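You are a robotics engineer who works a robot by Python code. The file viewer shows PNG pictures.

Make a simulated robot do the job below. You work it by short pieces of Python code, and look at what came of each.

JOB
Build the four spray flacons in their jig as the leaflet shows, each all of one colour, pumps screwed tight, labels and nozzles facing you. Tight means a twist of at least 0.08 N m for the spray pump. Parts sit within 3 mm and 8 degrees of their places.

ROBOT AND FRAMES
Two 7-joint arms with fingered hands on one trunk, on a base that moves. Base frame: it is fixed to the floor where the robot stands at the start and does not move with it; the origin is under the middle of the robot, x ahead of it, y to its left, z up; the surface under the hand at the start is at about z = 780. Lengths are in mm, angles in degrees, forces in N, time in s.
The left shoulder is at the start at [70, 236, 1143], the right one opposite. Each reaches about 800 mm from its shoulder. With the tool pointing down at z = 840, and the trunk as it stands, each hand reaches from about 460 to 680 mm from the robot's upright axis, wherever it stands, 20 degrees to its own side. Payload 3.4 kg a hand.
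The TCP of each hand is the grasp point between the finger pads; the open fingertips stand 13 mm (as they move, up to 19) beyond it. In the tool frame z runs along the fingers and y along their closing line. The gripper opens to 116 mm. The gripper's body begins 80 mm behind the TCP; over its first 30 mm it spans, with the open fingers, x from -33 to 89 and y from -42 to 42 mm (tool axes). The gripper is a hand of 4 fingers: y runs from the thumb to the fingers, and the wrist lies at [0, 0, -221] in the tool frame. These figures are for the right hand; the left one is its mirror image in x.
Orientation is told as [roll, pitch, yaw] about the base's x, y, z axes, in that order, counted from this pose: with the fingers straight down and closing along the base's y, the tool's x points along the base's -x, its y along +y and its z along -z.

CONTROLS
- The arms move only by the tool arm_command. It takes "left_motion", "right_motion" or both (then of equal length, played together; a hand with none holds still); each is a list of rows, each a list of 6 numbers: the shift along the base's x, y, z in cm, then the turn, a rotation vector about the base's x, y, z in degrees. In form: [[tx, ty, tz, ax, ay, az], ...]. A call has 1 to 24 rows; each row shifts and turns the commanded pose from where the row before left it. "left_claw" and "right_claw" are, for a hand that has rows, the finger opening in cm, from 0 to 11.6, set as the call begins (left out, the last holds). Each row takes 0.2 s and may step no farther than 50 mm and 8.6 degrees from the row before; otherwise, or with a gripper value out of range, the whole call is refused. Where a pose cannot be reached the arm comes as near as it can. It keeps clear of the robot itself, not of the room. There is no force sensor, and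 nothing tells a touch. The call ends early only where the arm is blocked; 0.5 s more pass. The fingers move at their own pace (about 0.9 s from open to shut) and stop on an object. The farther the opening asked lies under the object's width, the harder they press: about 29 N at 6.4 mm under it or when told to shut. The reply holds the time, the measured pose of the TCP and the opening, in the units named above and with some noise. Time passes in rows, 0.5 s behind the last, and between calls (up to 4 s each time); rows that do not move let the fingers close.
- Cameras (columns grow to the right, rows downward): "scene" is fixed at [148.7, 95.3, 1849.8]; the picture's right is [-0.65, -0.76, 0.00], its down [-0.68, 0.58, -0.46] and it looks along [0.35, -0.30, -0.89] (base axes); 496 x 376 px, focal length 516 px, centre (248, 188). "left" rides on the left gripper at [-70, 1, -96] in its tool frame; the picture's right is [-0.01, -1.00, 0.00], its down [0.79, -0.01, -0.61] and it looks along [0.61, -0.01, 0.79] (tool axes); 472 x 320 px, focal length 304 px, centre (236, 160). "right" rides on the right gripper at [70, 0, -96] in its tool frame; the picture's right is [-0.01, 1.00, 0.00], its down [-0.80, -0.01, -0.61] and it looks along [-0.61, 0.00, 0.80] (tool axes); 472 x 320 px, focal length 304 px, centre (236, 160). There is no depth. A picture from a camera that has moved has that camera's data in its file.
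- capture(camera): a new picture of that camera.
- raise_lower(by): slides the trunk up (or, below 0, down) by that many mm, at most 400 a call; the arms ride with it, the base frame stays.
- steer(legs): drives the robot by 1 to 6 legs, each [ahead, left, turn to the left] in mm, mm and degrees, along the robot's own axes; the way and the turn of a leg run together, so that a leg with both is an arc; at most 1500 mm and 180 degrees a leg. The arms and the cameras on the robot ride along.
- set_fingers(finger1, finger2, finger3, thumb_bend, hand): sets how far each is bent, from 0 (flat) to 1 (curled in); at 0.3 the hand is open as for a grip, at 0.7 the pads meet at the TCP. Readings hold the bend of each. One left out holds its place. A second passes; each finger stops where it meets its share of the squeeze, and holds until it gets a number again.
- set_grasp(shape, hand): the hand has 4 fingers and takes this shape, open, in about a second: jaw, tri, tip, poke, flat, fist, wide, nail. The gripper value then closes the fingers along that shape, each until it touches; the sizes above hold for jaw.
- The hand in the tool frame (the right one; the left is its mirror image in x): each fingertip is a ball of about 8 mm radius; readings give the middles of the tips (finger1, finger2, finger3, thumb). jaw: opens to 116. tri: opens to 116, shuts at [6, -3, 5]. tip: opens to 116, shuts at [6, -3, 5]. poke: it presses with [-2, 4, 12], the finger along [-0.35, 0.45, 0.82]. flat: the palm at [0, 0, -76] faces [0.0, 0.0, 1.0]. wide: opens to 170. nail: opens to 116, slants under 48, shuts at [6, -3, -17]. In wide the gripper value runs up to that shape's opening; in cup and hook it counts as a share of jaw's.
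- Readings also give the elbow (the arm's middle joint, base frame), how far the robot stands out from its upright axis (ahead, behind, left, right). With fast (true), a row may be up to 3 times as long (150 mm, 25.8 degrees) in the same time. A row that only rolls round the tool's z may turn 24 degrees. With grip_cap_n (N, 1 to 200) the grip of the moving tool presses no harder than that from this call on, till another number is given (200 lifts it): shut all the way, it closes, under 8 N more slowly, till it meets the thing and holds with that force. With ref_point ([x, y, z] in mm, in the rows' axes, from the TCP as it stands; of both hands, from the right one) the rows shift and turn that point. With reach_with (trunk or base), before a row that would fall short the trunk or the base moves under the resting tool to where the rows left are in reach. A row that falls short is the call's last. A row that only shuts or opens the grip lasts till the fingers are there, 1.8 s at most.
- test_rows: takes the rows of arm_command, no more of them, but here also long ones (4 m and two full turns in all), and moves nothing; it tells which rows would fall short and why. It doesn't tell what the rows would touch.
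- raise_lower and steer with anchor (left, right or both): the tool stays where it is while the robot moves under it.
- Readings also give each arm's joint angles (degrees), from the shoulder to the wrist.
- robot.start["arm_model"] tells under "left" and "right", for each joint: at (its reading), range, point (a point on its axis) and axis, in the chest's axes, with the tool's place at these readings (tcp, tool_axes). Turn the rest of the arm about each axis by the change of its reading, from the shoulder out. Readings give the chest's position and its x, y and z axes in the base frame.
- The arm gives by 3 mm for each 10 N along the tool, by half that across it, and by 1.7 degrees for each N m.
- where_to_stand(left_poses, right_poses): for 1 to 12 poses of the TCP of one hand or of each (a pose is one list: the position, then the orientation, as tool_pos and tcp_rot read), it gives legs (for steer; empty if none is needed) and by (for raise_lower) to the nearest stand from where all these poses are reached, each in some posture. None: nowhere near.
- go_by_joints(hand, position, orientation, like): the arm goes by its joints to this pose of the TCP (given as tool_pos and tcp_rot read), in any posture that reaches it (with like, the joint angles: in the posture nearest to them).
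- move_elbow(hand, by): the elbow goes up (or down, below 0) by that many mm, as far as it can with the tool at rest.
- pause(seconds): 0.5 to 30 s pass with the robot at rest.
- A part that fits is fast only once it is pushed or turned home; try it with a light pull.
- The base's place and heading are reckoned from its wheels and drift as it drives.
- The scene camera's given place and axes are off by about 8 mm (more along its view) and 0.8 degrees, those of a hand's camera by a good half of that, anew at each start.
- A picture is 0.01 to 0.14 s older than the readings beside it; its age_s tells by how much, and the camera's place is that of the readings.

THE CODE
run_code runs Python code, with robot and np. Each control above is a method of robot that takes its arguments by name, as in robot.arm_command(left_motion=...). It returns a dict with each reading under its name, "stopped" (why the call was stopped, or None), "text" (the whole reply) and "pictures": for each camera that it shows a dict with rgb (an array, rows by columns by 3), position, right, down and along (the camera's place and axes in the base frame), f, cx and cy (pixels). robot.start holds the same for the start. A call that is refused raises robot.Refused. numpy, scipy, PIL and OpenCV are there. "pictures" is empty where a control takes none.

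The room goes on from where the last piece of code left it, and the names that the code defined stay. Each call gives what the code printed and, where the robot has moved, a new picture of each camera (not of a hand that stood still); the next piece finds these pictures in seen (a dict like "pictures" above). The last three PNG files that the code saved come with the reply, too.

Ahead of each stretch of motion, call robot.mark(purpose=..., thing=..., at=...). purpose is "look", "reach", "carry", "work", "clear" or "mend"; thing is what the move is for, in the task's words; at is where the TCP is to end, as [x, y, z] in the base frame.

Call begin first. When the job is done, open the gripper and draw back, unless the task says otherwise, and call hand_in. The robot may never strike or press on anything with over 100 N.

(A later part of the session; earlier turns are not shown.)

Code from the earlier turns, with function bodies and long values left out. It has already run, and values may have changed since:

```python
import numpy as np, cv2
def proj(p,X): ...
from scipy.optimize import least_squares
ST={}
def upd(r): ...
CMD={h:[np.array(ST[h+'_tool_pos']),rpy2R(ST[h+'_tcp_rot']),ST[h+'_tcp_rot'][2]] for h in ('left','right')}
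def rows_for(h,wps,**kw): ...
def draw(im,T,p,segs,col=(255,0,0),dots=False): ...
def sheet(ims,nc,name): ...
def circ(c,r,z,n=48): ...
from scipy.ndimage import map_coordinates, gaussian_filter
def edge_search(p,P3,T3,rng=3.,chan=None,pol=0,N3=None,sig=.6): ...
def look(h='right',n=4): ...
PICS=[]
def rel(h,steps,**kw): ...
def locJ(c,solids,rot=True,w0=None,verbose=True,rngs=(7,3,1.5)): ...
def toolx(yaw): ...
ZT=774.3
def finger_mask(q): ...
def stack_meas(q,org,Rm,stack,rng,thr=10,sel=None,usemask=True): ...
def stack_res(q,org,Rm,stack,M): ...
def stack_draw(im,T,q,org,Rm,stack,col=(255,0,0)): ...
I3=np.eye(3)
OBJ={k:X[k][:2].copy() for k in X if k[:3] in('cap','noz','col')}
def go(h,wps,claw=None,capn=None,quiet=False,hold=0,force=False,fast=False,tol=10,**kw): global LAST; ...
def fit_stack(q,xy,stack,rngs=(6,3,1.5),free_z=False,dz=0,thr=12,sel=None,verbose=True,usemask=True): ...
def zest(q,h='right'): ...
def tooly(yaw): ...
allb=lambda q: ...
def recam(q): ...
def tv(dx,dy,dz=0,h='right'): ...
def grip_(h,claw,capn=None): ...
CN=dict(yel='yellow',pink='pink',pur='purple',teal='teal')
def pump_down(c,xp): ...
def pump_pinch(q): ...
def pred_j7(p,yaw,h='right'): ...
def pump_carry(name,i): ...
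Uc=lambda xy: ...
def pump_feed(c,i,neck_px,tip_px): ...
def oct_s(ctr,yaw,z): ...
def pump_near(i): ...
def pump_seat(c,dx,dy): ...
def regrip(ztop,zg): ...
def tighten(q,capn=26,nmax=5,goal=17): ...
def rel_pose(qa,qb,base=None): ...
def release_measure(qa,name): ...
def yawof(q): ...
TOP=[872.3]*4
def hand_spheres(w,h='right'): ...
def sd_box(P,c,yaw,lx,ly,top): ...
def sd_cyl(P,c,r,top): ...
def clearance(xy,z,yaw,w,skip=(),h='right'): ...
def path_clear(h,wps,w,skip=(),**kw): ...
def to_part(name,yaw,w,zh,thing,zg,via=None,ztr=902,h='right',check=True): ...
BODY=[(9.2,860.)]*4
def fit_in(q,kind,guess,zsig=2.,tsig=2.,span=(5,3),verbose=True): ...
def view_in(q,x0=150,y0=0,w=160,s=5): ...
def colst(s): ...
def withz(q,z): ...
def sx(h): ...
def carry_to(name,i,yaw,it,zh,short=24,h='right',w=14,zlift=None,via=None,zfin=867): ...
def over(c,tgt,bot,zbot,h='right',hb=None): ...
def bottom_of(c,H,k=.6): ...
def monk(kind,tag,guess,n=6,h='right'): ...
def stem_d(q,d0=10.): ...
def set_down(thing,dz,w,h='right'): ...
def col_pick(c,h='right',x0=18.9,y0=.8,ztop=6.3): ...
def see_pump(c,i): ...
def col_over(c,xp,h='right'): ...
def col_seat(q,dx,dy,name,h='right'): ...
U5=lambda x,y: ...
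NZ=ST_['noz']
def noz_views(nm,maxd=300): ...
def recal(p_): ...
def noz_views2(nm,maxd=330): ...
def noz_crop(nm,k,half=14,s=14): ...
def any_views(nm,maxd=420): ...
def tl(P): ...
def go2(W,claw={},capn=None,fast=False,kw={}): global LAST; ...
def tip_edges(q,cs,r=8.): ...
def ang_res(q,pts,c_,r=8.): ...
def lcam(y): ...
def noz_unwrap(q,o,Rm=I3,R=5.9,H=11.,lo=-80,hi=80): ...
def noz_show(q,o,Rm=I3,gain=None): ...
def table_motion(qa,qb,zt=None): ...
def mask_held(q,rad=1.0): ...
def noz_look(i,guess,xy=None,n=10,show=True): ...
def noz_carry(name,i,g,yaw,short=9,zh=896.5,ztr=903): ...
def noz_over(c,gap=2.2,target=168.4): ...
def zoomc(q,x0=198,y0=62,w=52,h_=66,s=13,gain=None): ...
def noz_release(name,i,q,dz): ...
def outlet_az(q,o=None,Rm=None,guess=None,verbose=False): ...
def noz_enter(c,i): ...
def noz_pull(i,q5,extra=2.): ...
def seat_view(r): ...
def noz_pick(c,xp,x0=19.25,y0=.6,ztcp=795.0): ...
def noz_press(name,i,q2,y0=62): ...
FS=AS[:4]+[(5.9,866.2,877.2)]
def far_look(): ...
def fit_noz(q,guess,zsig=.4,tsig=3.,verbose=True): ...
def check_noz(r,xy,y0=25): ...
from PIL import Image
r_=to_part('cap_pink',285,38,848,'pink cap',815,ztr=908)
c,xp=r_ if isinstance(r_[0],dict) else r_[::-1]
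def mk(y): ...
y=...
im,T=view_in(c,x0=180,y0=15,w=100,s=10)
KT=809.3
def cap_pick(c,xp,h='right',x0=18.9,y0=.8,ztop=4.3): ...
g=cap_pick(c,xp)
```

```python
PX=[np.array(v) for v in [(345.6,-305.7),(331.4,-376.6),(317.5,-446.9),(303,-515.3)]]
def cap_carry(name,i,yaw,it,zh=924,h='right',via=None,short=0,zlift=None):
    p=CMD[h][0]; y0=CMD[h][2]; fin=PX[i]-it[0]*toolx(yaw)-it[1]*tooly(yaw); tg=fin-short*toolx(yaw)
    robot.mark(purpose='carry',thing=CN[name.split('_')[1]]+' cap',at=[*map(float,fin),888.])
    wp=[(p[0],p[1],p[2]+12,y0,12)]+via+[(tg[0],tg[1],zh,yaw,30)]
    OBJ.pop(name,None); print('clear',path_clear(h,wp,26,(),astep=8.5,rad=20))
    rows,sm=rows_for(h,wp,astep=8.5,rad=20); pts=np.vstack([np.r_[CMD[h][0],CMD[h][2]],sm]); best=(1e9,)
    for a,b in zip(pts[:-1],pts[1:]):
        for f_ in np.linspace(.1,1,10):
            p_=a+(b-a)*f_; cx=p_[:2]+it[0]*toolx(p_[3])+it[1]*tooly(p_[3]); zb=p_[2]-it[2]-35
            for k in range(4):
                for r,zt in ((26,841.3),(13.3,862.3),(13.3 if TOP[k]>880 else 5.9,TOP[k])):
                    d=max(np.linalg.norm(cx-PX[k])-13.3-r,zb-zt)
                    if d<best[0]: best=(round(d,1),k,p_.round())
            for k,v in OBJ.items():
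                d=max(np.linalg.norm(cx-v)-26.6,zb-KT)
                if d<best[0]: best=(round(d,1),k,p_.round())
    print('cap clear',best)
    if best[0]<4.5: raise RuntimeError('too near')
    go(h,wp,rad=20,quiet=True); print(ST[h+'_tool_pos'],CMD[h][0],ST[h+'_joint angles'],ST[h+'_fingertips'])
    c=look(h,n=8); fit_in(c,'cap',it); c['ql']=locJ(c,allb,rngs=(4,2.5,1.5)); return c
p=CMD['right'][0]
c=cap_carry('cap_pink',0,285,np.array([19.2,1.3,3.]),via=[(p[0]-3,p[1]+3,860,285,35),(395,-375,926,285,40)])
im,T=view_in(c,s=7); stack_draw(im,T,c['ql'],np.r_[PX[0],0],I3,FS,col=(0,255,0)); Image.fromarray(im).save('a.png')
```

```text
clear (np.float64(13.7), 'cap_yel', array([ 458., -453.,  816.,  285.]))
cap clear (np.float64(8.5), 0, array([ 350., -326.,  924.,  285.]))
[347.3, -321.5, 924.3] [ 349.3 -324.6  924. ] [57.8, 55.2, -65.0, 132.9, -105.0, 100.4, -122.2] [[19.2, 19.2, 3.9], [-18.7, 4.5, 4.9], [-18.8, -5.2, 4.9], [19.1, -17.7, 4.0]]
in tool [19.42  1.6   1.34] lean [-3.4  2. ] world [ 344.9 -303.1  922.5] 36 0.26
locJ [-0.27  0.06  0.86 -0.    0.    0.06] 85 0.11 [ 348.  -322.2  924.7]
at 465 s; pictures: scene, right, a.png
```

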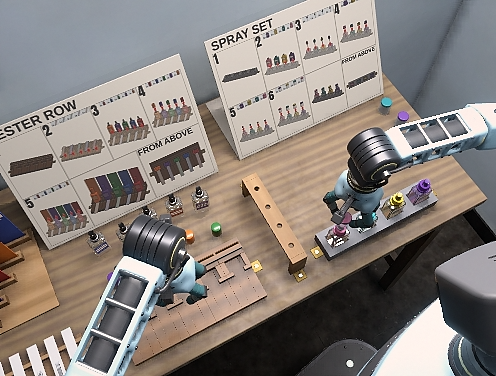

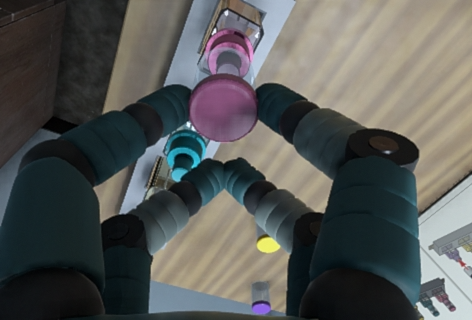

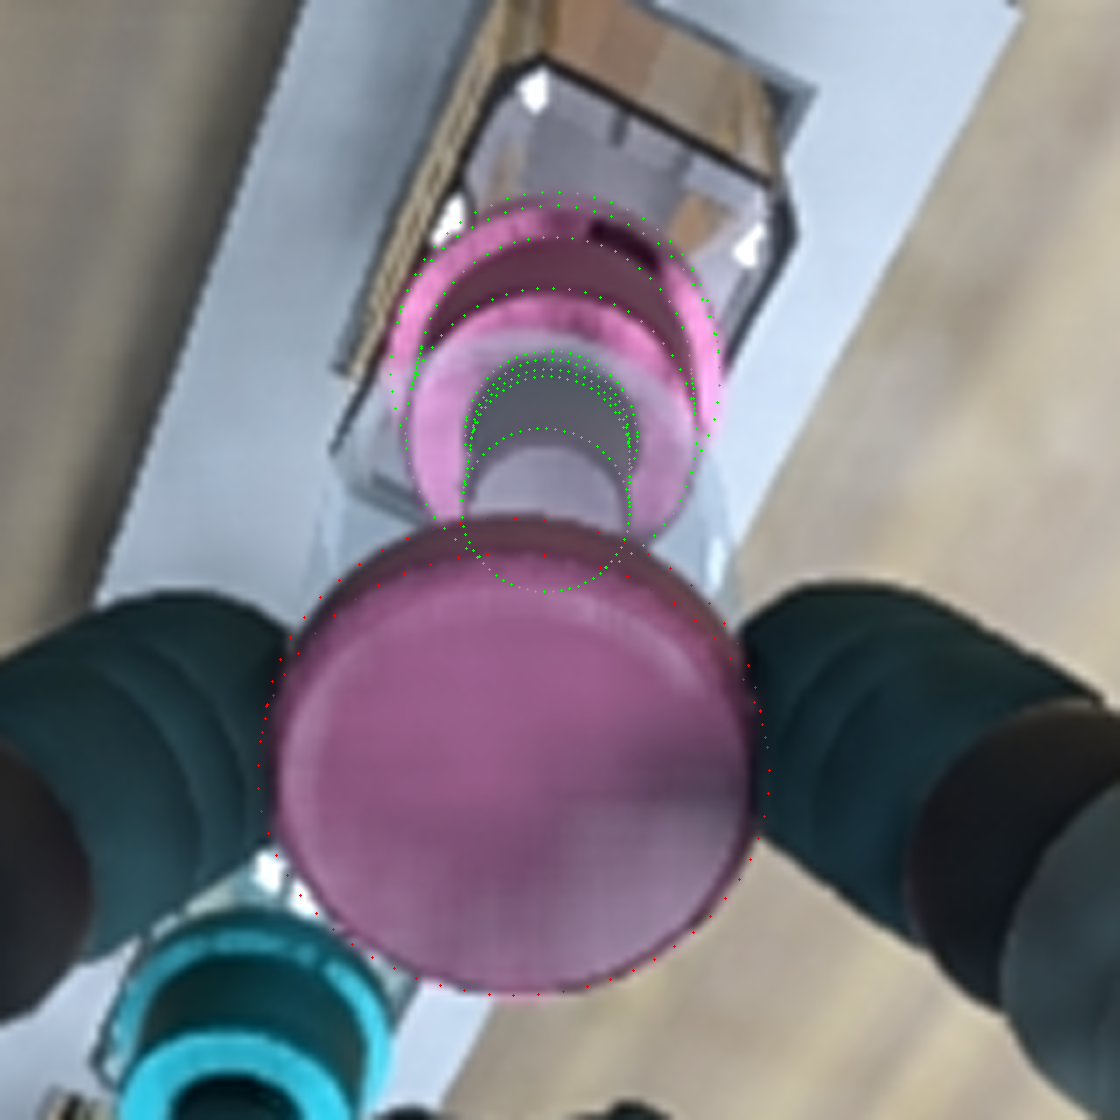

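```python
def arc_fit(q,org,r,Rm=None,half=80,rngs=(2.5,1.5,1),thr=4,sign=0,free='xy',n=50):
    """fit the arc (facing the camera) of a horizontal circle; org world"""
    o=np.array(org,float); d=q['position']-o; a0=np.arctan2(d[1],d[0]); a=a0+np.radians(np.linspace(-half,half,n))
    U=np.c_[np.cos(a),np.sin(a),0*a]; Tn=np.c_[-np.sin(a),np.cos(a),0*a]; x=np.r_[o[:2],r]
    fm=finger_mask(q)
    for rng in rngs:
        uv,nn,st=edge_search(q,np.r_[x[:2],o[2]]+x[2]*U,Tn,rng,sig=.5); ok=(st>thr)&(map_coordinates(fm,[uv[:,1],uv[:,0]],order=0,mode='nearest')==0)
        s=least_squares(lambda y:np.r_[((proj(q,np.r_[y[:2],o[2]]+y[2]*U)-uv)*nn).sum(1)[ok]/.4,(y[2]-r)/(.02 if free=='xy' else 2)],x,loss='cauchy'); x=s.x
    return np.r_[x[:2],o[2]],x[2],ok.sum(),np.median(np.abs(s.fun[:-1]))*.4
tool=lambda q,P:q['Rt'].T@(np.asarray(P)-q['t']); world=lambda q,p:q['t']+q['Rt']@np.asarray(p,float)
ims=[]
for q in (g,c):
    o,r,n,e=arc_fit(q,world(q,[19,1,39]),13.3); print('outer',tool(q,o).round(2),r,n,e)
    im,T=view_in(q,x0=180,y0=10,w=100,s=9); draw(im,T,q,[circ(o[:2],13.3,o[2])],(0,255,0),dots=True); ims.append(im)
    o2,r,n,e=arc_fit(q,o,11.2,rngs=(1.5,1),free='r'); print('inner',tool(q,o2).round(2),r,n,e)
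ql=c['ql']
for rr,z,hf in ((11,862.3,55),(13.3,848.6,80),(11,848.6,70),(5.9,877.2,80)):
    o,r,n,e=arc_fit(ql,np.r_[PX[0],z],rr,half=hf); print(rr,z,o.round(2),tool(ql,o).round(2),n,e)
sheet(ims,2,'a.png')
```

```text
outer [18.2  0.9 39. ] 13.482932813837353 50 0.02876972899770107
inner [17.8  0.8 39. ] 11.987114422090281 50 0.13364135156122178
outer [19.8  0.8 39. ] 13.297434790540576 44 0.2492472162404666
inner [18.9  0.7 39. ] 11.592673580300076 44 0.31790050705420786
11 862.3 [ 345.7 -306.2  862.3] [16.2  1.9 62.4] 50 0.01860911564750131
13.3 848.6 [ 345.5 -306.   848.6] [16.5  1.8 76.1] 49 0.13677086810398925
11 848.6 [ 345.8 -305.6  848.6] [16.8  2.1 76.1] 50 0.12199381540595994
5.9 877.2 [ 346.  -306.9  877.2] [15.4  2.  47.5] 50 0.15503215373485718
at 465 s; pictures: a.png
```

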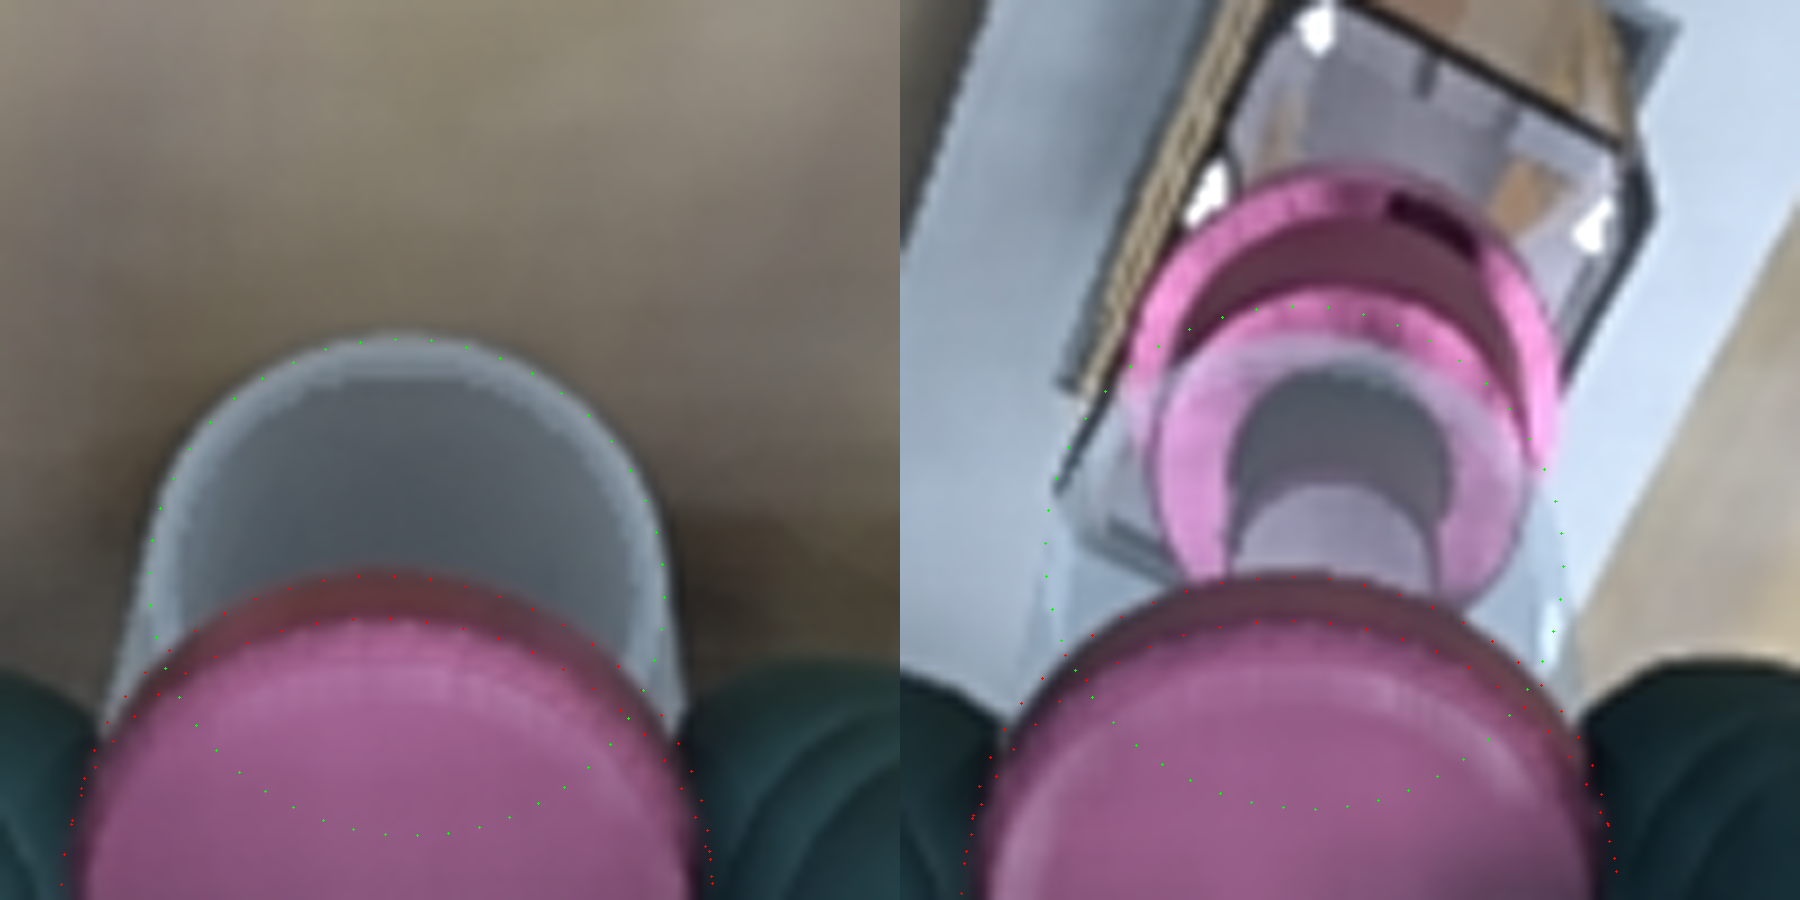

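```python
bot=np.array([18.35,.9,39.]); 
def cap_look(bot,i,tag='',h='right',zc=862.3):
    q=look(h,n=8); ql=locJ(q,allb,rngs=(4,2.5,1.5),verbose=False); q['ql']=ql
    o,r,n,e=arc_fit(ql,np.r_[PX[i],848.6],13.3,half=80); tp=tool(ql,o)
    print(tag,'cmd z %.1f read %.1f cam %.1f loc %.1f'%(CMD[h][0][2],ST[h+'_tool_pos'][2],q['t'][2],ql['t'][2]),'flange',o.round(2),'tool',np.array2string(tp,precision=2),n,round(e,2),ST[h+'_fingertips'][0][1],ST[h+'_fingertips'][3][1])
    q['fl']=o; return q
def cap_view(q,bot,i,s=9,x0=175,y0=10,w=100):
    ql=q['ql']; q_=dict(q); q_.pop('F',None); im,T=view_in(q_,x0=x0,y0=y0,w=w,s=s); b=world(q,bot)
    draw(im,T,q,[circ(b[:2],13.4,b[2])],(0,255,0),dots=True); draw(im,T,ql,[circ(q['fl'][:2],11,862.3),circ(q['fl'][:2],13.3,848.6)],(255,0,0),dots=True); return im
over(c,[16.4,1.9],bot,865.)
q=cap_look(bot,0,'over'); Image.fromarray(cap_view(q,bot,0,s=11)).save('a.png')
```

```text
move [-2.  1.] -20.731497062794688
over cmd z 903.3 read 903.7 cam 904.3 loc 904.2 flange [ 345.9 -304.3  848.6] tool [19.24  0.5  55.63] 46 0.34 19.2 -17.7
at 466 s; pictures: scene, right, a.png
```

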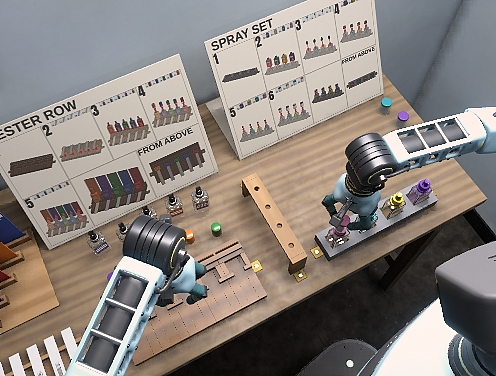

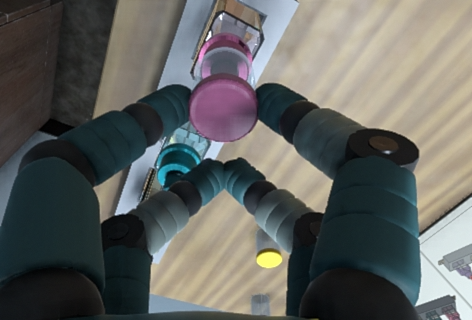

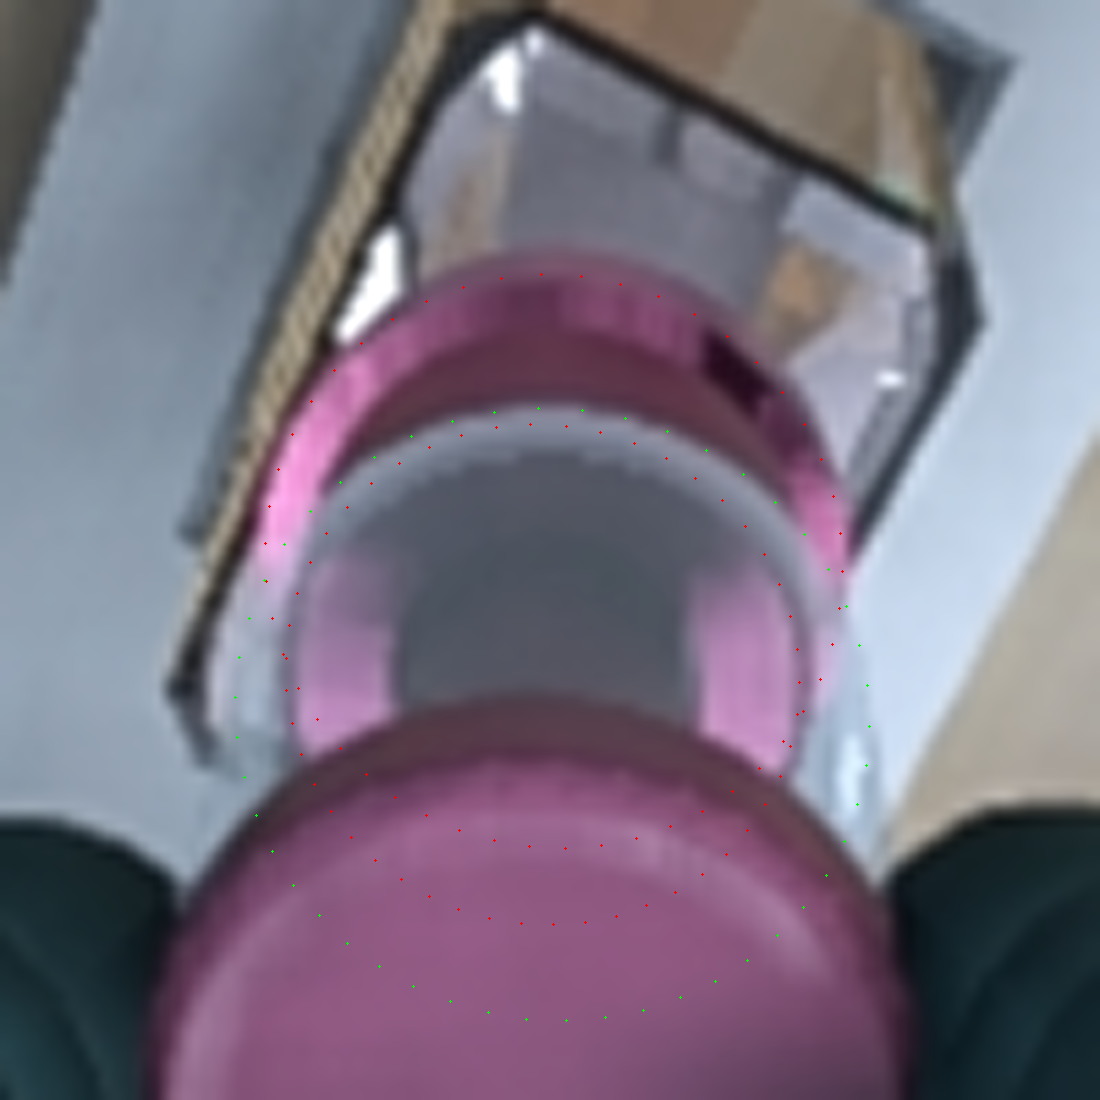

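```python
ql=q['ql']
for rr,z,hf in ((11,848.6,60),(13.3,848.6,75),(13.3,844.4,60)):
    o,r,n,e=arc_fit(ql,np.r_[PX[0],z],rr,half=hf,rngs=(1.5,1)); print(rr,z,o.round(2),np.array2string(tool(ql,o),precision=2),n,e)
o,r,n,e=arc_fit(q,world(q,bot),13.4,half=45,rngs=(1.5,1)); print('cap',np.array2string(tool(q,o),precision=2),n,e)
print(np.array2string(tool(ql,np.r_[PX[0],862.3]),precision=2),np.array2string(tool(ql,np.r_[PX[0],848.6]),precision=2), np.array2string(tool(ql,np.r_[345.7,-306.2,862.3]),precision=2))
```

```text
11 848.6 [ 345.4 -304.7  848.6] [19.02 -0.04 55.63] 30 0.17104279952197637
13.3 848.6 [ 345.2 -306.3  848.6] [17.53 -0.68 55.63] 42 0.35230206388878593
13.3 844.4 [ 345.8 -305.4  844.4] [18.24  0.14 59.83] 46 0.44844976029083644
cap [18.39  0.89 39.  ] 50 0.0977079075343491
[17.96 -0.13 41.93] [17.97 -0.11 55.63] [17.45 -0.16 41.93]
at 466 s; pictures: none, as the robot has not moved
```

```python
def cap_mon(tag,bot,i,h='right'):
    q=look(h,n=8); ql=locJ(q,allb,rngs=(4,2.5,1.5),verbose=False); q['ql']=ql; it=fit_in(q,'cap',[19.2,1.3,2.5],verbose=False)
    o,r,n,e=arc_fit(q,world(q,bot),13.4,half=45,rngs=(2,1)); q['fl']=np.r_[PX[i],848.6]
    print(tag,'cmd z %.1f read %.1f cam %.1f loc %.1f'%(CMD[h][0][2],ST[h+'_tool_pos'][2],q['t'][2],ql['t'][2]),'top in tool',np.array2string(it,precision=2),'rim',np.array2string(tool(q,o),precision=2),'axis',np.array2string(tool(ql,q['fl']),precision=2),ST[h+'_fingertips'][0],ST[h+'_fingertips'][3]); return q
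rel('right',[(tv(0,-.5,-.5),0,5),(tv(0,0,-8.5),0,4)],rad=.5,ease=False,quiet=True)
q1=cap_mon('entered',bot,0); Image.fromarray(cap_view(q1,bot,0,s=8,w=130,x0=160)).save('a.png')
```

```text
entered cmd z 894.3 read 895.1 cam 894.2 loc 894.9 top in tool [19.15  1.63  1.48] rim [19.71  0.94 39.  ] axis [18.19  0.05 46.29] [19.2, 19.2, 3.9] [19.1, -17.7, 4.0]
at 467 s; pictures: scene, right, a.png
```

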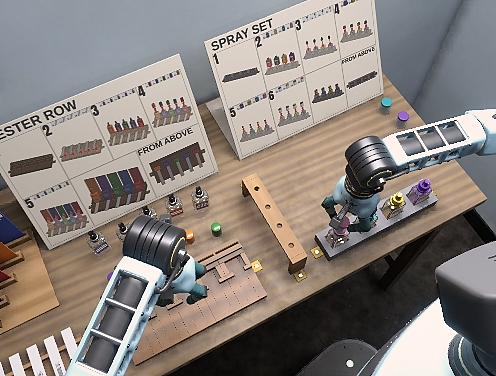

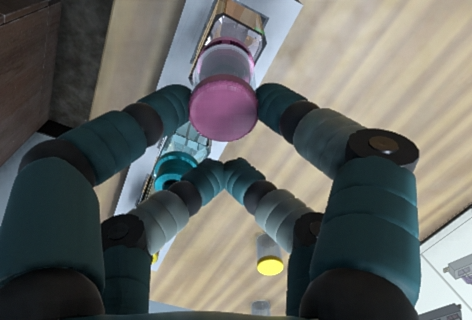

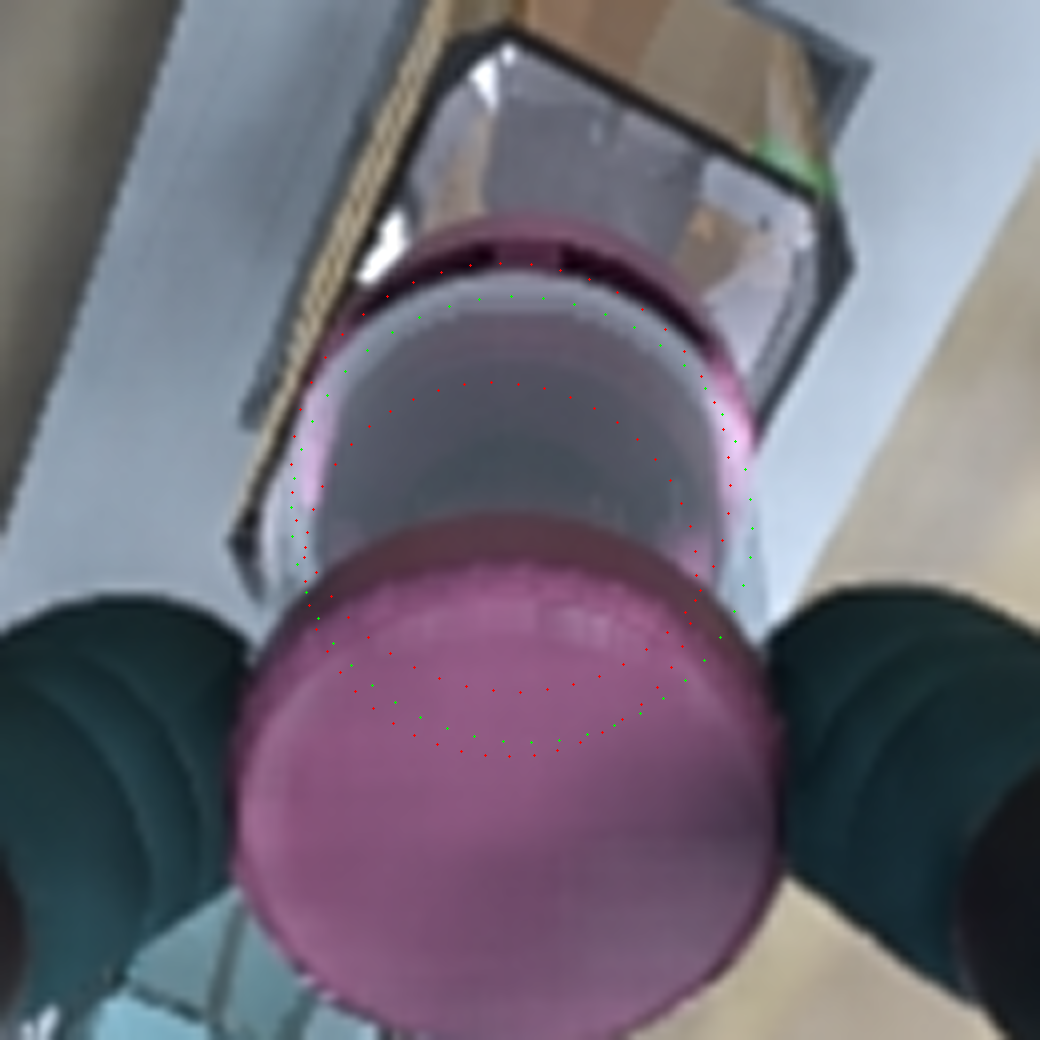

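```python
def cap_seat(q1,bot,i,name,h='right',extra=8):
    robot.mark(purpose='work',thing=CN[name]+' cap',at=[float(v) for v in CMD[h][0]+[0,0,-15]])
    D=q1['ql']['t'][2]-bot[2]-848.6
    rel(h,[(tv(0,0,-D,h),0,4),(tv(0,0,-extra,h),0,3)],rad=.5,ease=False,quiet=True,claw=0,capn=20)
    q2=cap_mon('pressed',bot+[.5,0,-2],i); load=q2['ql']['t'][2]-CMD[h][0][2]
    return q2,load
q2,load=cap_seat(q1,np.array([19.5,.9,39.]),0,'pink'); print(load)
sheet([cap_view(q_,bot,0,s=7,w=130,x0=160) for q_ in (q1,q2)],2,'a.png')
```

```text
pressed cmd z 879.0 read 887.3 cam 886.3 loc 886.8 top in tool [19.47  1.5  -0.53] rim [19.35  1.13 37.  ] axis [18.34  1.22 38.31] [19.2, 18.6, 3.9] [19.1, -17.7, 4.0]
7.807885210066615
at 468 s; pictures: scene, right, a.png
```

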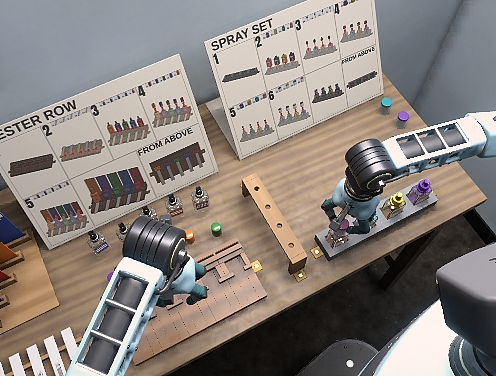

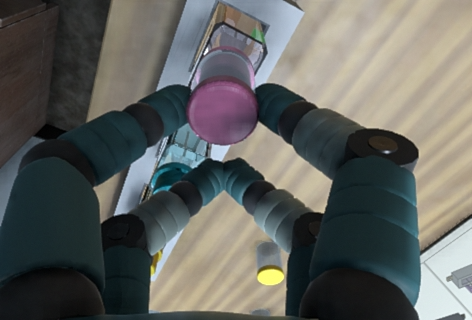

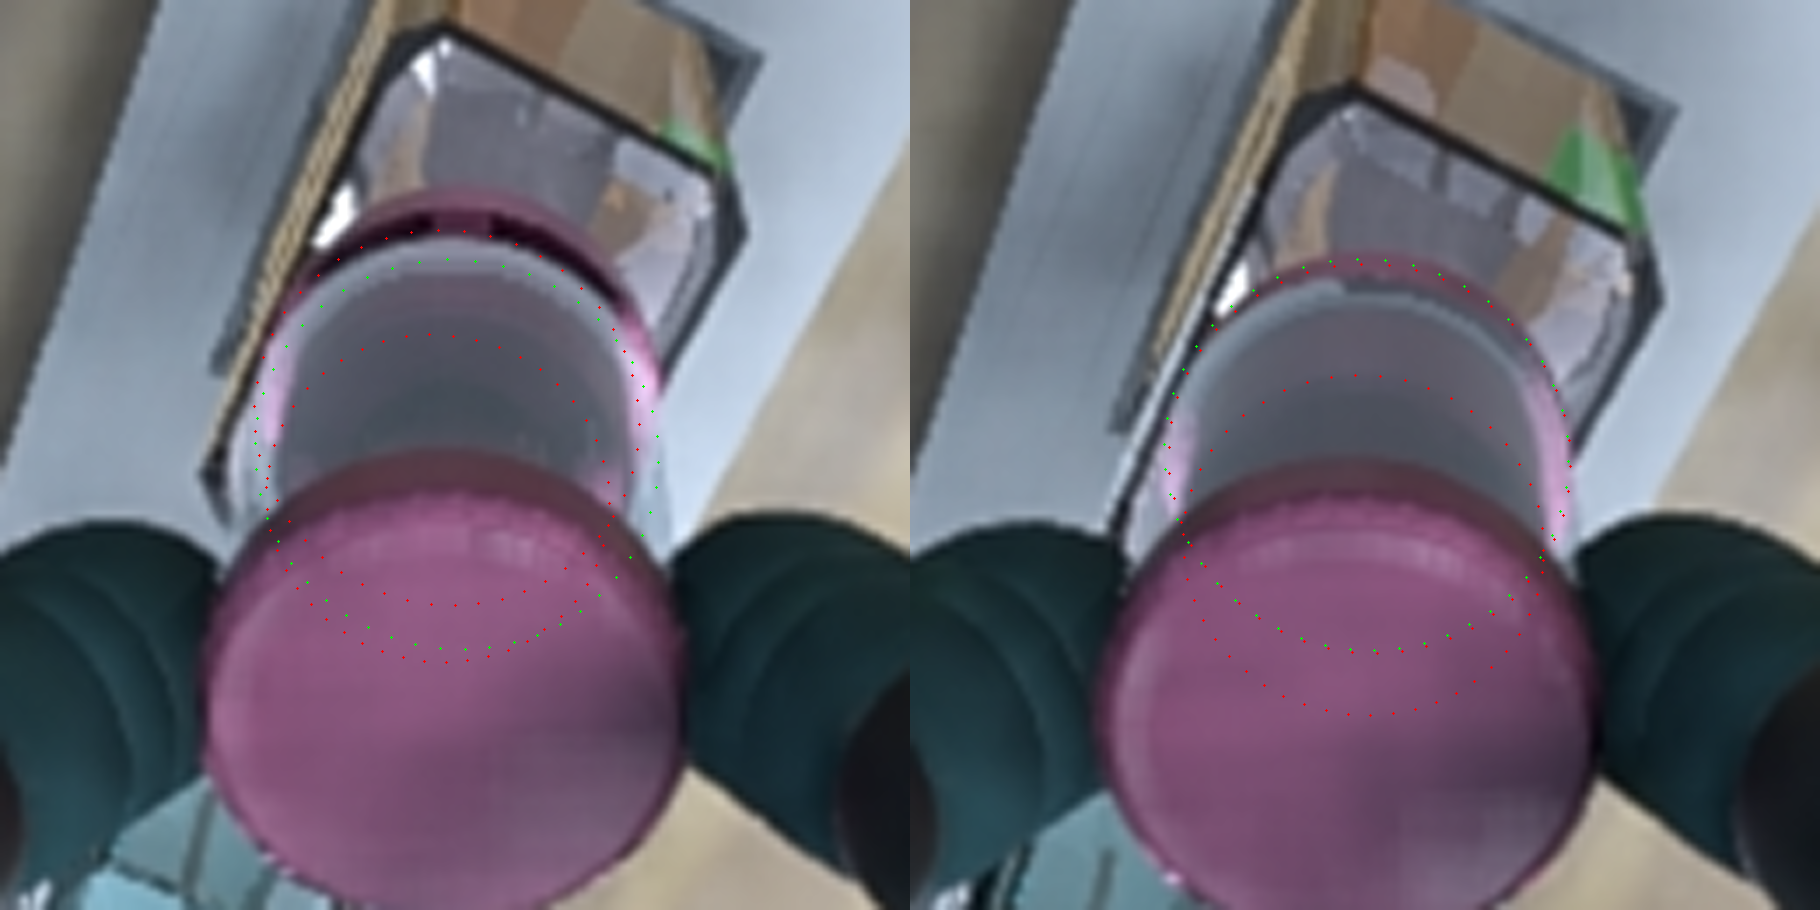

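```python
def cap_pull(load,bot,i,h='right'):
    rel(h,[(tv(0,0,load+2+4,h),0,5)],ease=False,quiet=True,claw=0,capn=12)
    return cap_mon('pulled',bot,i)
q3=cap_pull(load,np.array([19.5,1.,39.]),0)
def raw_view(q,s=7,x0=160,y0=0,w=130): return cv2.resize(q['rgb'][y0:y0+w,x0:x0+w],None,fx=s,fy=s,interpolation=cv2.INTER_CUBIC)
sheet([raw_view(q_) for q_ in (q2,q3)],2,'a.png')
```

```text
pulled cmd z 892.8 read 893.8 cam 893.6 loc 893.5 top in tool [19.16  1.3   1.78] rim [18.55  0.94 39.  ] axis [18.31  1.46 44.89] [19.2, 18.6, 3.9] [19.1, -17.7, 4.0]
at 470 s; pictures: scene, right, a.png
```

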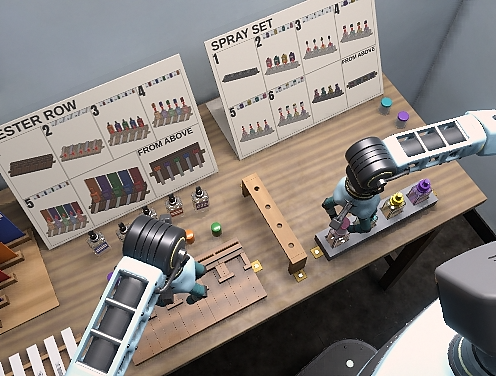

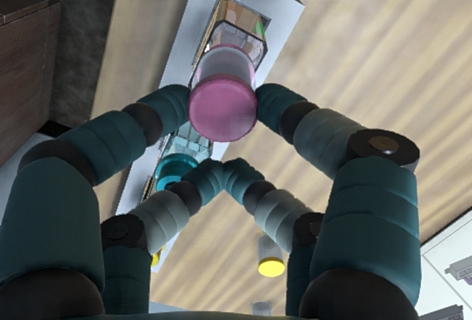

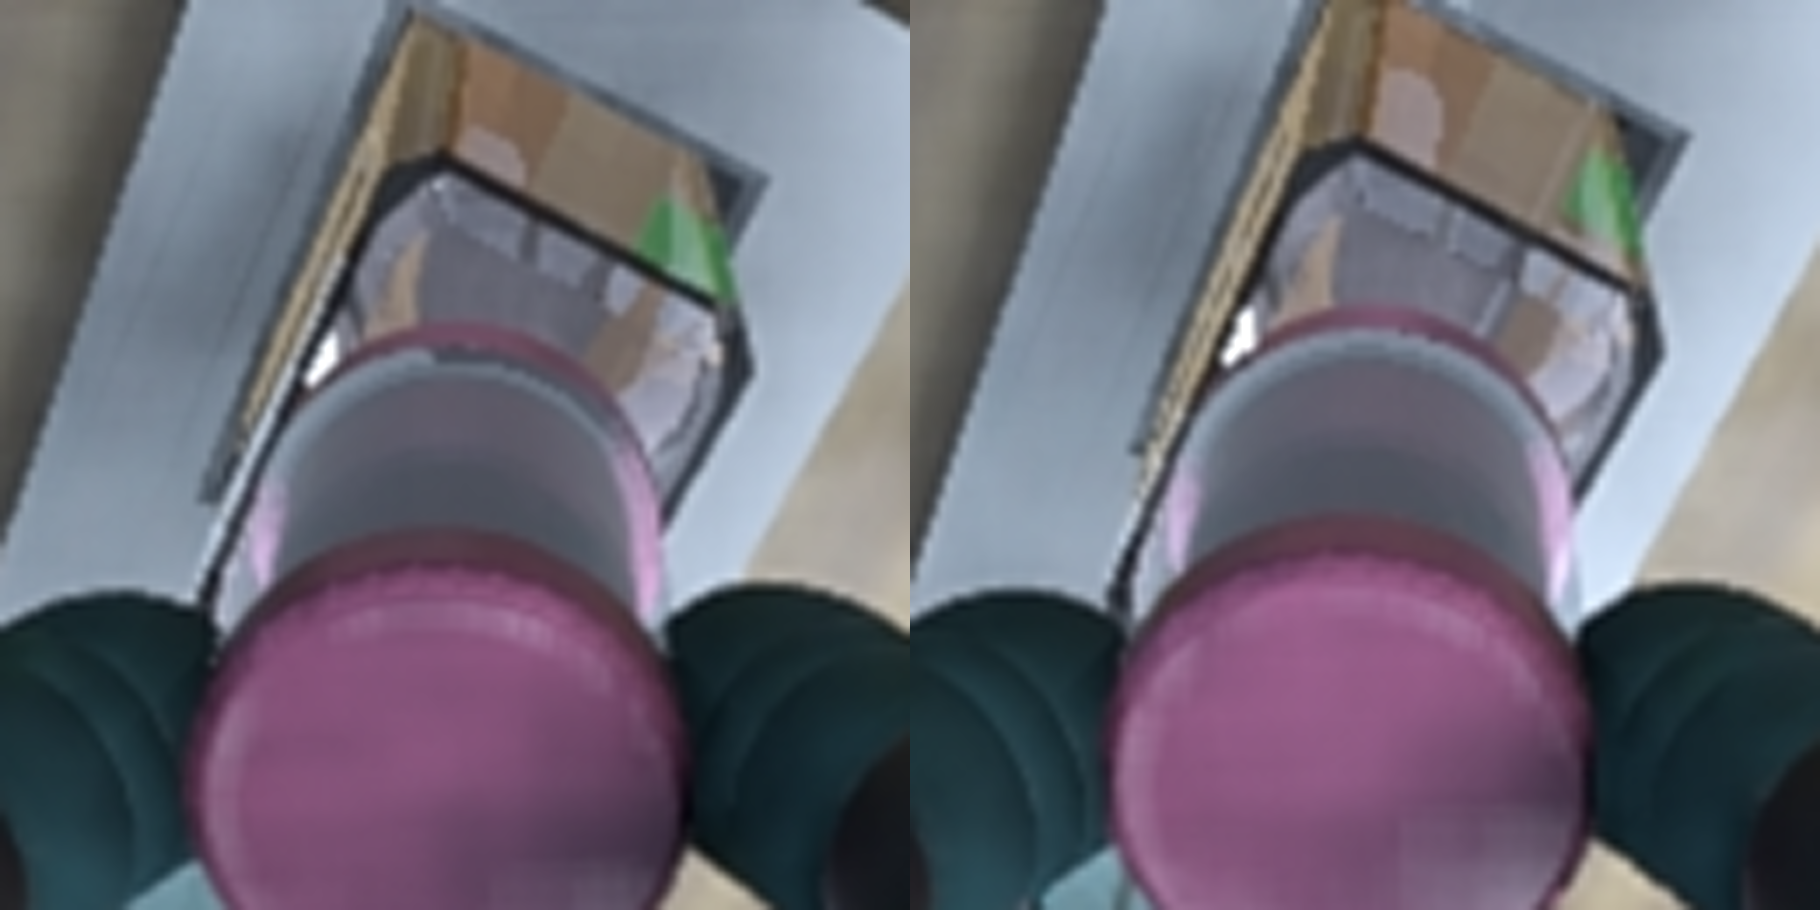

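```python
set_down('pink cap',-5.3,38); TOP[0]=885; BODY[0]=(13.5,885)
for yw in (260,270,280): print(yw,pred_j7(np.r_[OBJ['cap_yel'],848],yw),pred_j7(np.r_[PX[2],924],yw+20))
qq=look('right',6); ql=locJ(qq,allb,rngs=(4,2.5,1.5)); print(fit_in(qq,'cap',[19,1,3],tsig=.3),ql['t']+ql['Rt']@qq['it'])
Image.fromarray(raw_view(qq)).save('b.png')
c,xp=to_part('cap_yel',275,38,848,'yellow cap',814,ztr=918)
```

```text
260 -141.0500146636743 -139.72202449686642
270 -151.0515248033999 -149.72247614619164
280 -161.05279723886977 -159.72256859688582
locJ [ 0.3  -0.06  0.43 -0.   -0.    0.12] 126 0.03 [ 349.3 -323.7  888.5]
in tool [20.2   1.29  2.11] lean [-0.1 -0.2] world [ 345.1 -303.8  885.9] 59 0.27
[20.2  1.3  2.1] [ 345.4 -303.9  886.3]
clear (np.float64(5.0), 'p0', array([ 350., -326.,  892.,  285.]))
[437.7, -531.8, 848.1] [ 439.4 -532.1  848. ] [49.2, 73.2, -62.6, 102.1, -103.4, 80.8, -157.6] [161.9, -644.9, 1128.0]
fit [ 438.89 -513.09    0.  ] 62 0.23 in tool [17.8   2.36 38.35]
at 474 s; pictures: scene, right, b.png, a.png
```

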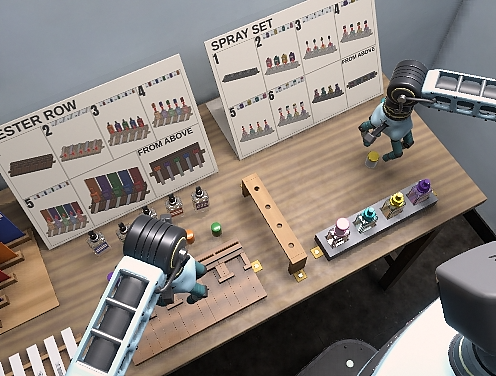

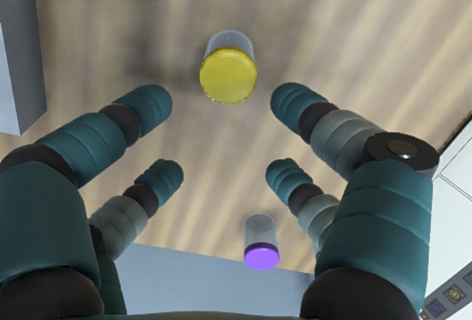

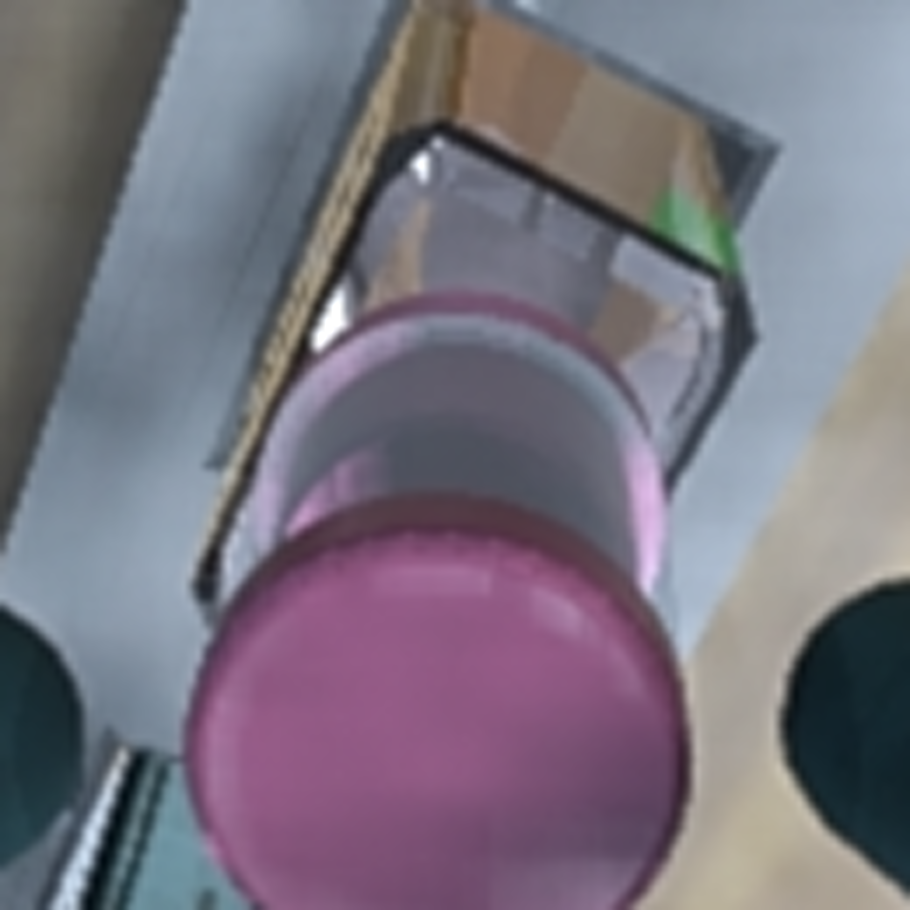

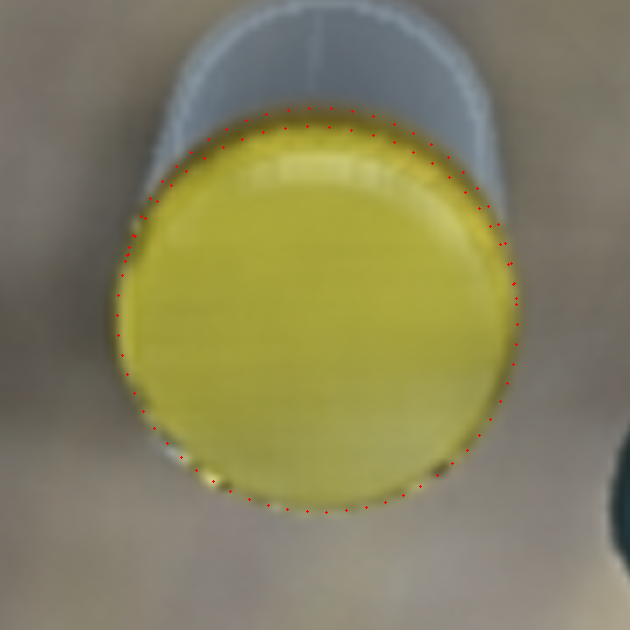

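```python
g=cap_pick(c,xp,x0=19.1)
o,r,n,e=arc_fit(g,world(g,[19,1,39]),13.4); bot=tool(g,o); print('rim',np.array2string(bot,precision=2),n,e)
```

```text
in tool [18.68  0.83  4.89] lean [-0.1 -0.4] world [ 437.3 -512.9  810.1] 61 0.25
[440.1, -532.9, 815.1] [ 438.2 -531.6  815. ] [ 441.  -533.2  813.8]
[[18.8, 19.2, 4.4], [-19.4, 6.9, 3.2], [-18.7, -3.9, 2.3], [19.5, -17.5, 3.6]]
in tool [19.36  1.44  2.66] lean [-2.6 -0. ] world [ 437.8 -512.3  812.3] 36 0.25
rim [18.49  0.49 39.  ] 50 0.00488536373992103
at 478 s; pictures: scene, right, a.png
```

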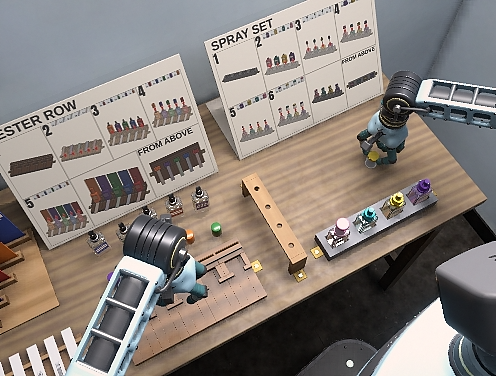

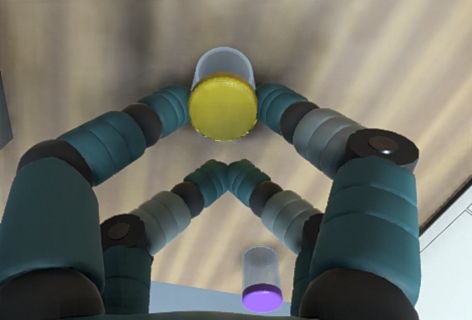

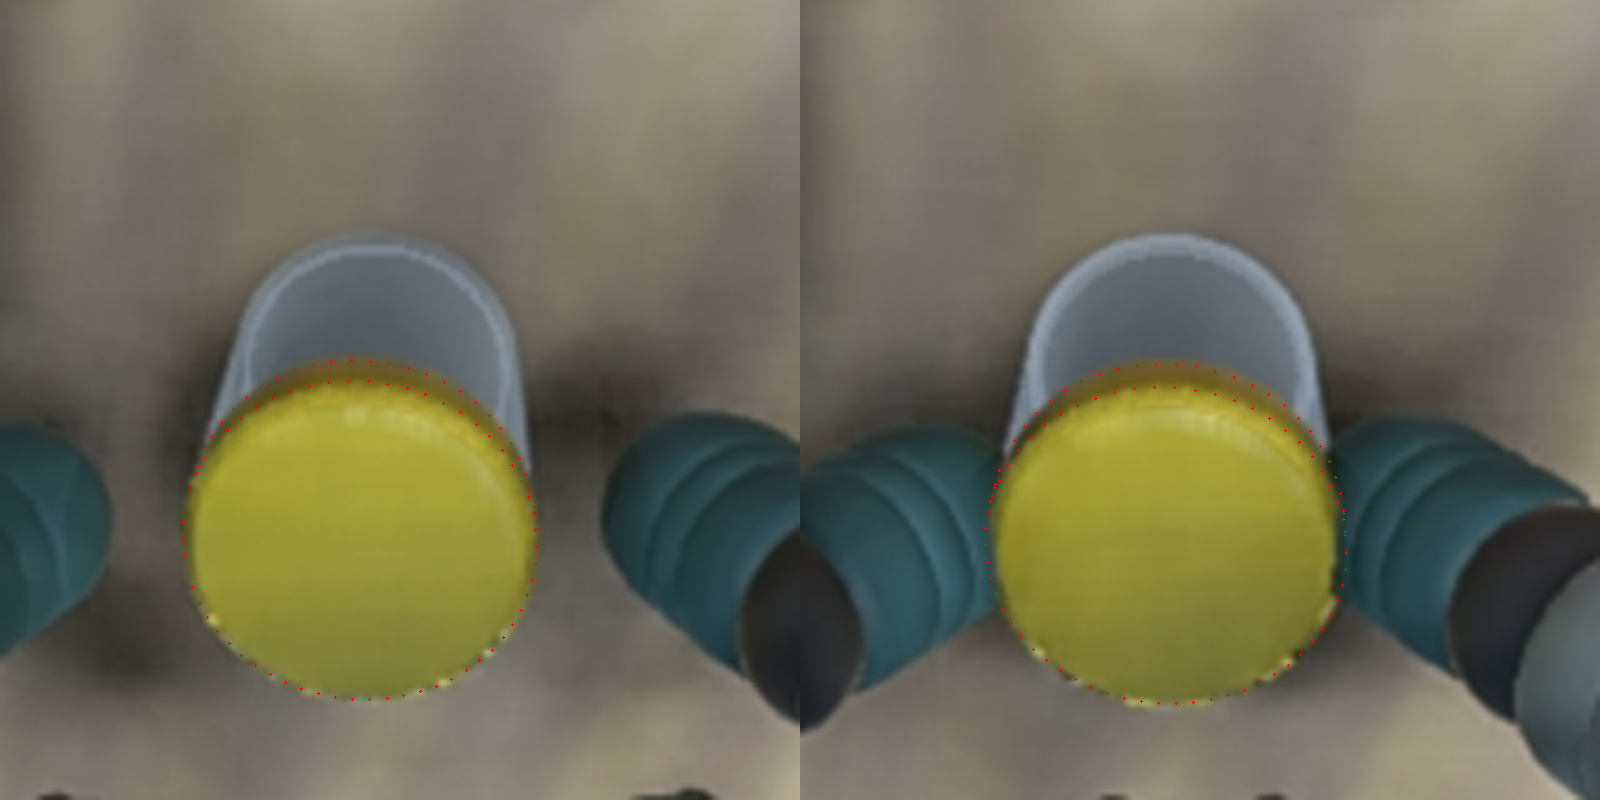

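```python
def virt(p,yaw,q=g):
    R=np.c_[np.r_[toolx(yaw),0],np.r_[tooly(yaw),0],[0,0,-1]]; M=R@q['Rt'].T; v=dict(q); v['position']=np.array(p)+M@(q['position']-q['t'])
    for k in ('right','down','along'): v[k]=M@q[k]
    v['t']=np.array(p,float); v['Rt']=R; return v
for i in (2,3,1):
  for yaw in (275,290,305):
    for short in (0,15,30):
        p=np.r_[PX[i]-(18.5+short)*toolx(yaw),924]; v=virt(p,yaw); P=np.r_[PX[1],872]; d=v['position']-P
        print(i,yaw,short,proj(v,P[None]).round(),np.degrees(np.arctan2(d[1],d[0])).round()%360,np.degrees(np.arctan2(d[2],np.hypot(*d[:2]))).round(),round(pred_j7(p,yaw)))
print(NZ)
```

```text
2 275 0 [[ 271. -122.]] 236.0 83.0 -139
2 275 15 [[ 274. -183.]] 253.0 78.0 -143
2 275 30 [[ 276. -256.]] 260.0 73.0 -146
2 290 0 [[316. -96.]] 214.0 79.0 -154
2 290 15 [[ 322. -152.]] 237.0 76.0 -157
2 290 30 [[ 329. -219.]] 252.0 72.0 -160
2 305 0 [[348. -58.]] 210.0 74.0 -169
2 305 15 [[ 357. -108.]] 229.0 73.0 -172
2 305 30 [[ 366. -167.]] 245.0 71.0 -175
3 275 0 [[ 376. -518.]] 253.0 60.0 -155
3 275 15 [[ 395. -678.]] 256.0 56.0 -158
3 275 30 [[ 421. -894.]] 259.0 52.0 -161
3 290 0 [[ 492. -398.]] 245.0 58.0 -169
3 290 15 [[ 524. -523.]] 251.0 55.0 -172
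3 290 30 [[ 566. -685.]] 256.0 52.0 -175
3 305 0 [[ 550. -255.]] 240.0 55.0 -184
3 305 15 [[ 583. -344.]] 247.0 53.0 -186
3 305 30 [[ 625. -455.]] 253.0 51.0 -189
1 275 0 [[224.  66.]] 87.0 70.0 -125
1 275 15 [[223.  34.]] 84.0 75.0 -128
1 275 30 [[221.  -1.]] 77.0 81.0 -131
1 290 0 [[224.  66.]] 102.0 70.0 -140
1 290 15 [[223.  34.]] 99.0 75.0 -143
1 290 30 [[221.  -1.]] 92.0 81.0 -147
1 305 0 [[224.  66.]] 117.0 70.0 -155
1 305 15 [[223.  34.]] 114.0 75.0 -158
1 305 30 [[221.  -1.]] 107.0 81.0 -161
[(5.8521820940955624, 774.3741905231102, 785.3657196438119)]
at 478 s; pictures: none, as the robot has not moved
```

```python
idx=[k for k,p_ in enumerate(PICS) if np.linalg.norm(p_['t']-[322,-361,885])<6 and abs(p_['Rt'][1,0]-.82)<.05]; print(idx,len(PICS))
qq=PICS[idx[-1]]; ql=locJ(qq,allb,rngs=(4,2.5,1.5)); 
ims=[]
for i in (1,0):
    xp_=fit_stack(ql,PX[i],FS[:4],rngs=(4,2,1.2),thr=6,verbose=False); xn=fit_stack(ql,xp_[:2],FS[4:],rngs=(2,1.2),thr=5,verbose=False); print(xp_,xn)
    uv=proj(ql,np.r_[xn[:2],871][None])[0]; x0,y0=int(uv[0])-28,int(uv[1])-28; s=16
    a=qq['rgbf'][y0:y0+56,x0:x0+56]; im=cv2.resize(np.clip(255*(a/255)**.6*1.2,0,255).astype(np.uint8),None,fx=s,fy=s,interpolation=cv2.INTER_CUBIC); T=lambda uv:(np.asarray(uv)-[x0,y0])*s+(s-1)/2
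    for az,col in ((160.5,(255,0,0)),(168.5,(255,255,0)),(176.5,(255,0,0))):
        P=np.array([[xn[0]+5.9*np.cos(np.radians(az)),xn[1]+5.9*np.sin(np.radians(az)),z] for z in np.r_[np.linspace(866.5,869.5,5),np.linspace(876,877.2,3)]])
        for u in T(proj(ql,P)): cv2.circle(im,tuple(np.round(u).astype(int)),2,col,-1)
    for u in T(proj(ql,circ(xn[:2],5.9,877.2))): cv2.circle(im,tuple(np.round(u).astype(int)),1,(255,255,255),-1)
    ims.append(im); print(outlet_az(ql,np.r_[xn[:2],877.2],I3))
sheet(ims,2,'a.png')
```

```text
[244, 245, 246, 247, 248, 249, 250, 251] 264
locJ [-0.54 -0.86  0.51 -0.01  0.    0.  ] 39 0.01 [ 322.4 -360.6  886.5]
[ 331.5 -376.8    0. ] [ 331.5 -376.6    0. ]
(np.float64(175.95419263258657), np.float64(-4.5))
[ 345.7 -305.7    0. ] [ 345.5 -305.8    0. ]
(np.float64(168.6024828602849), np.float64(-3.5))
at 478 s; pictures: a.png
```

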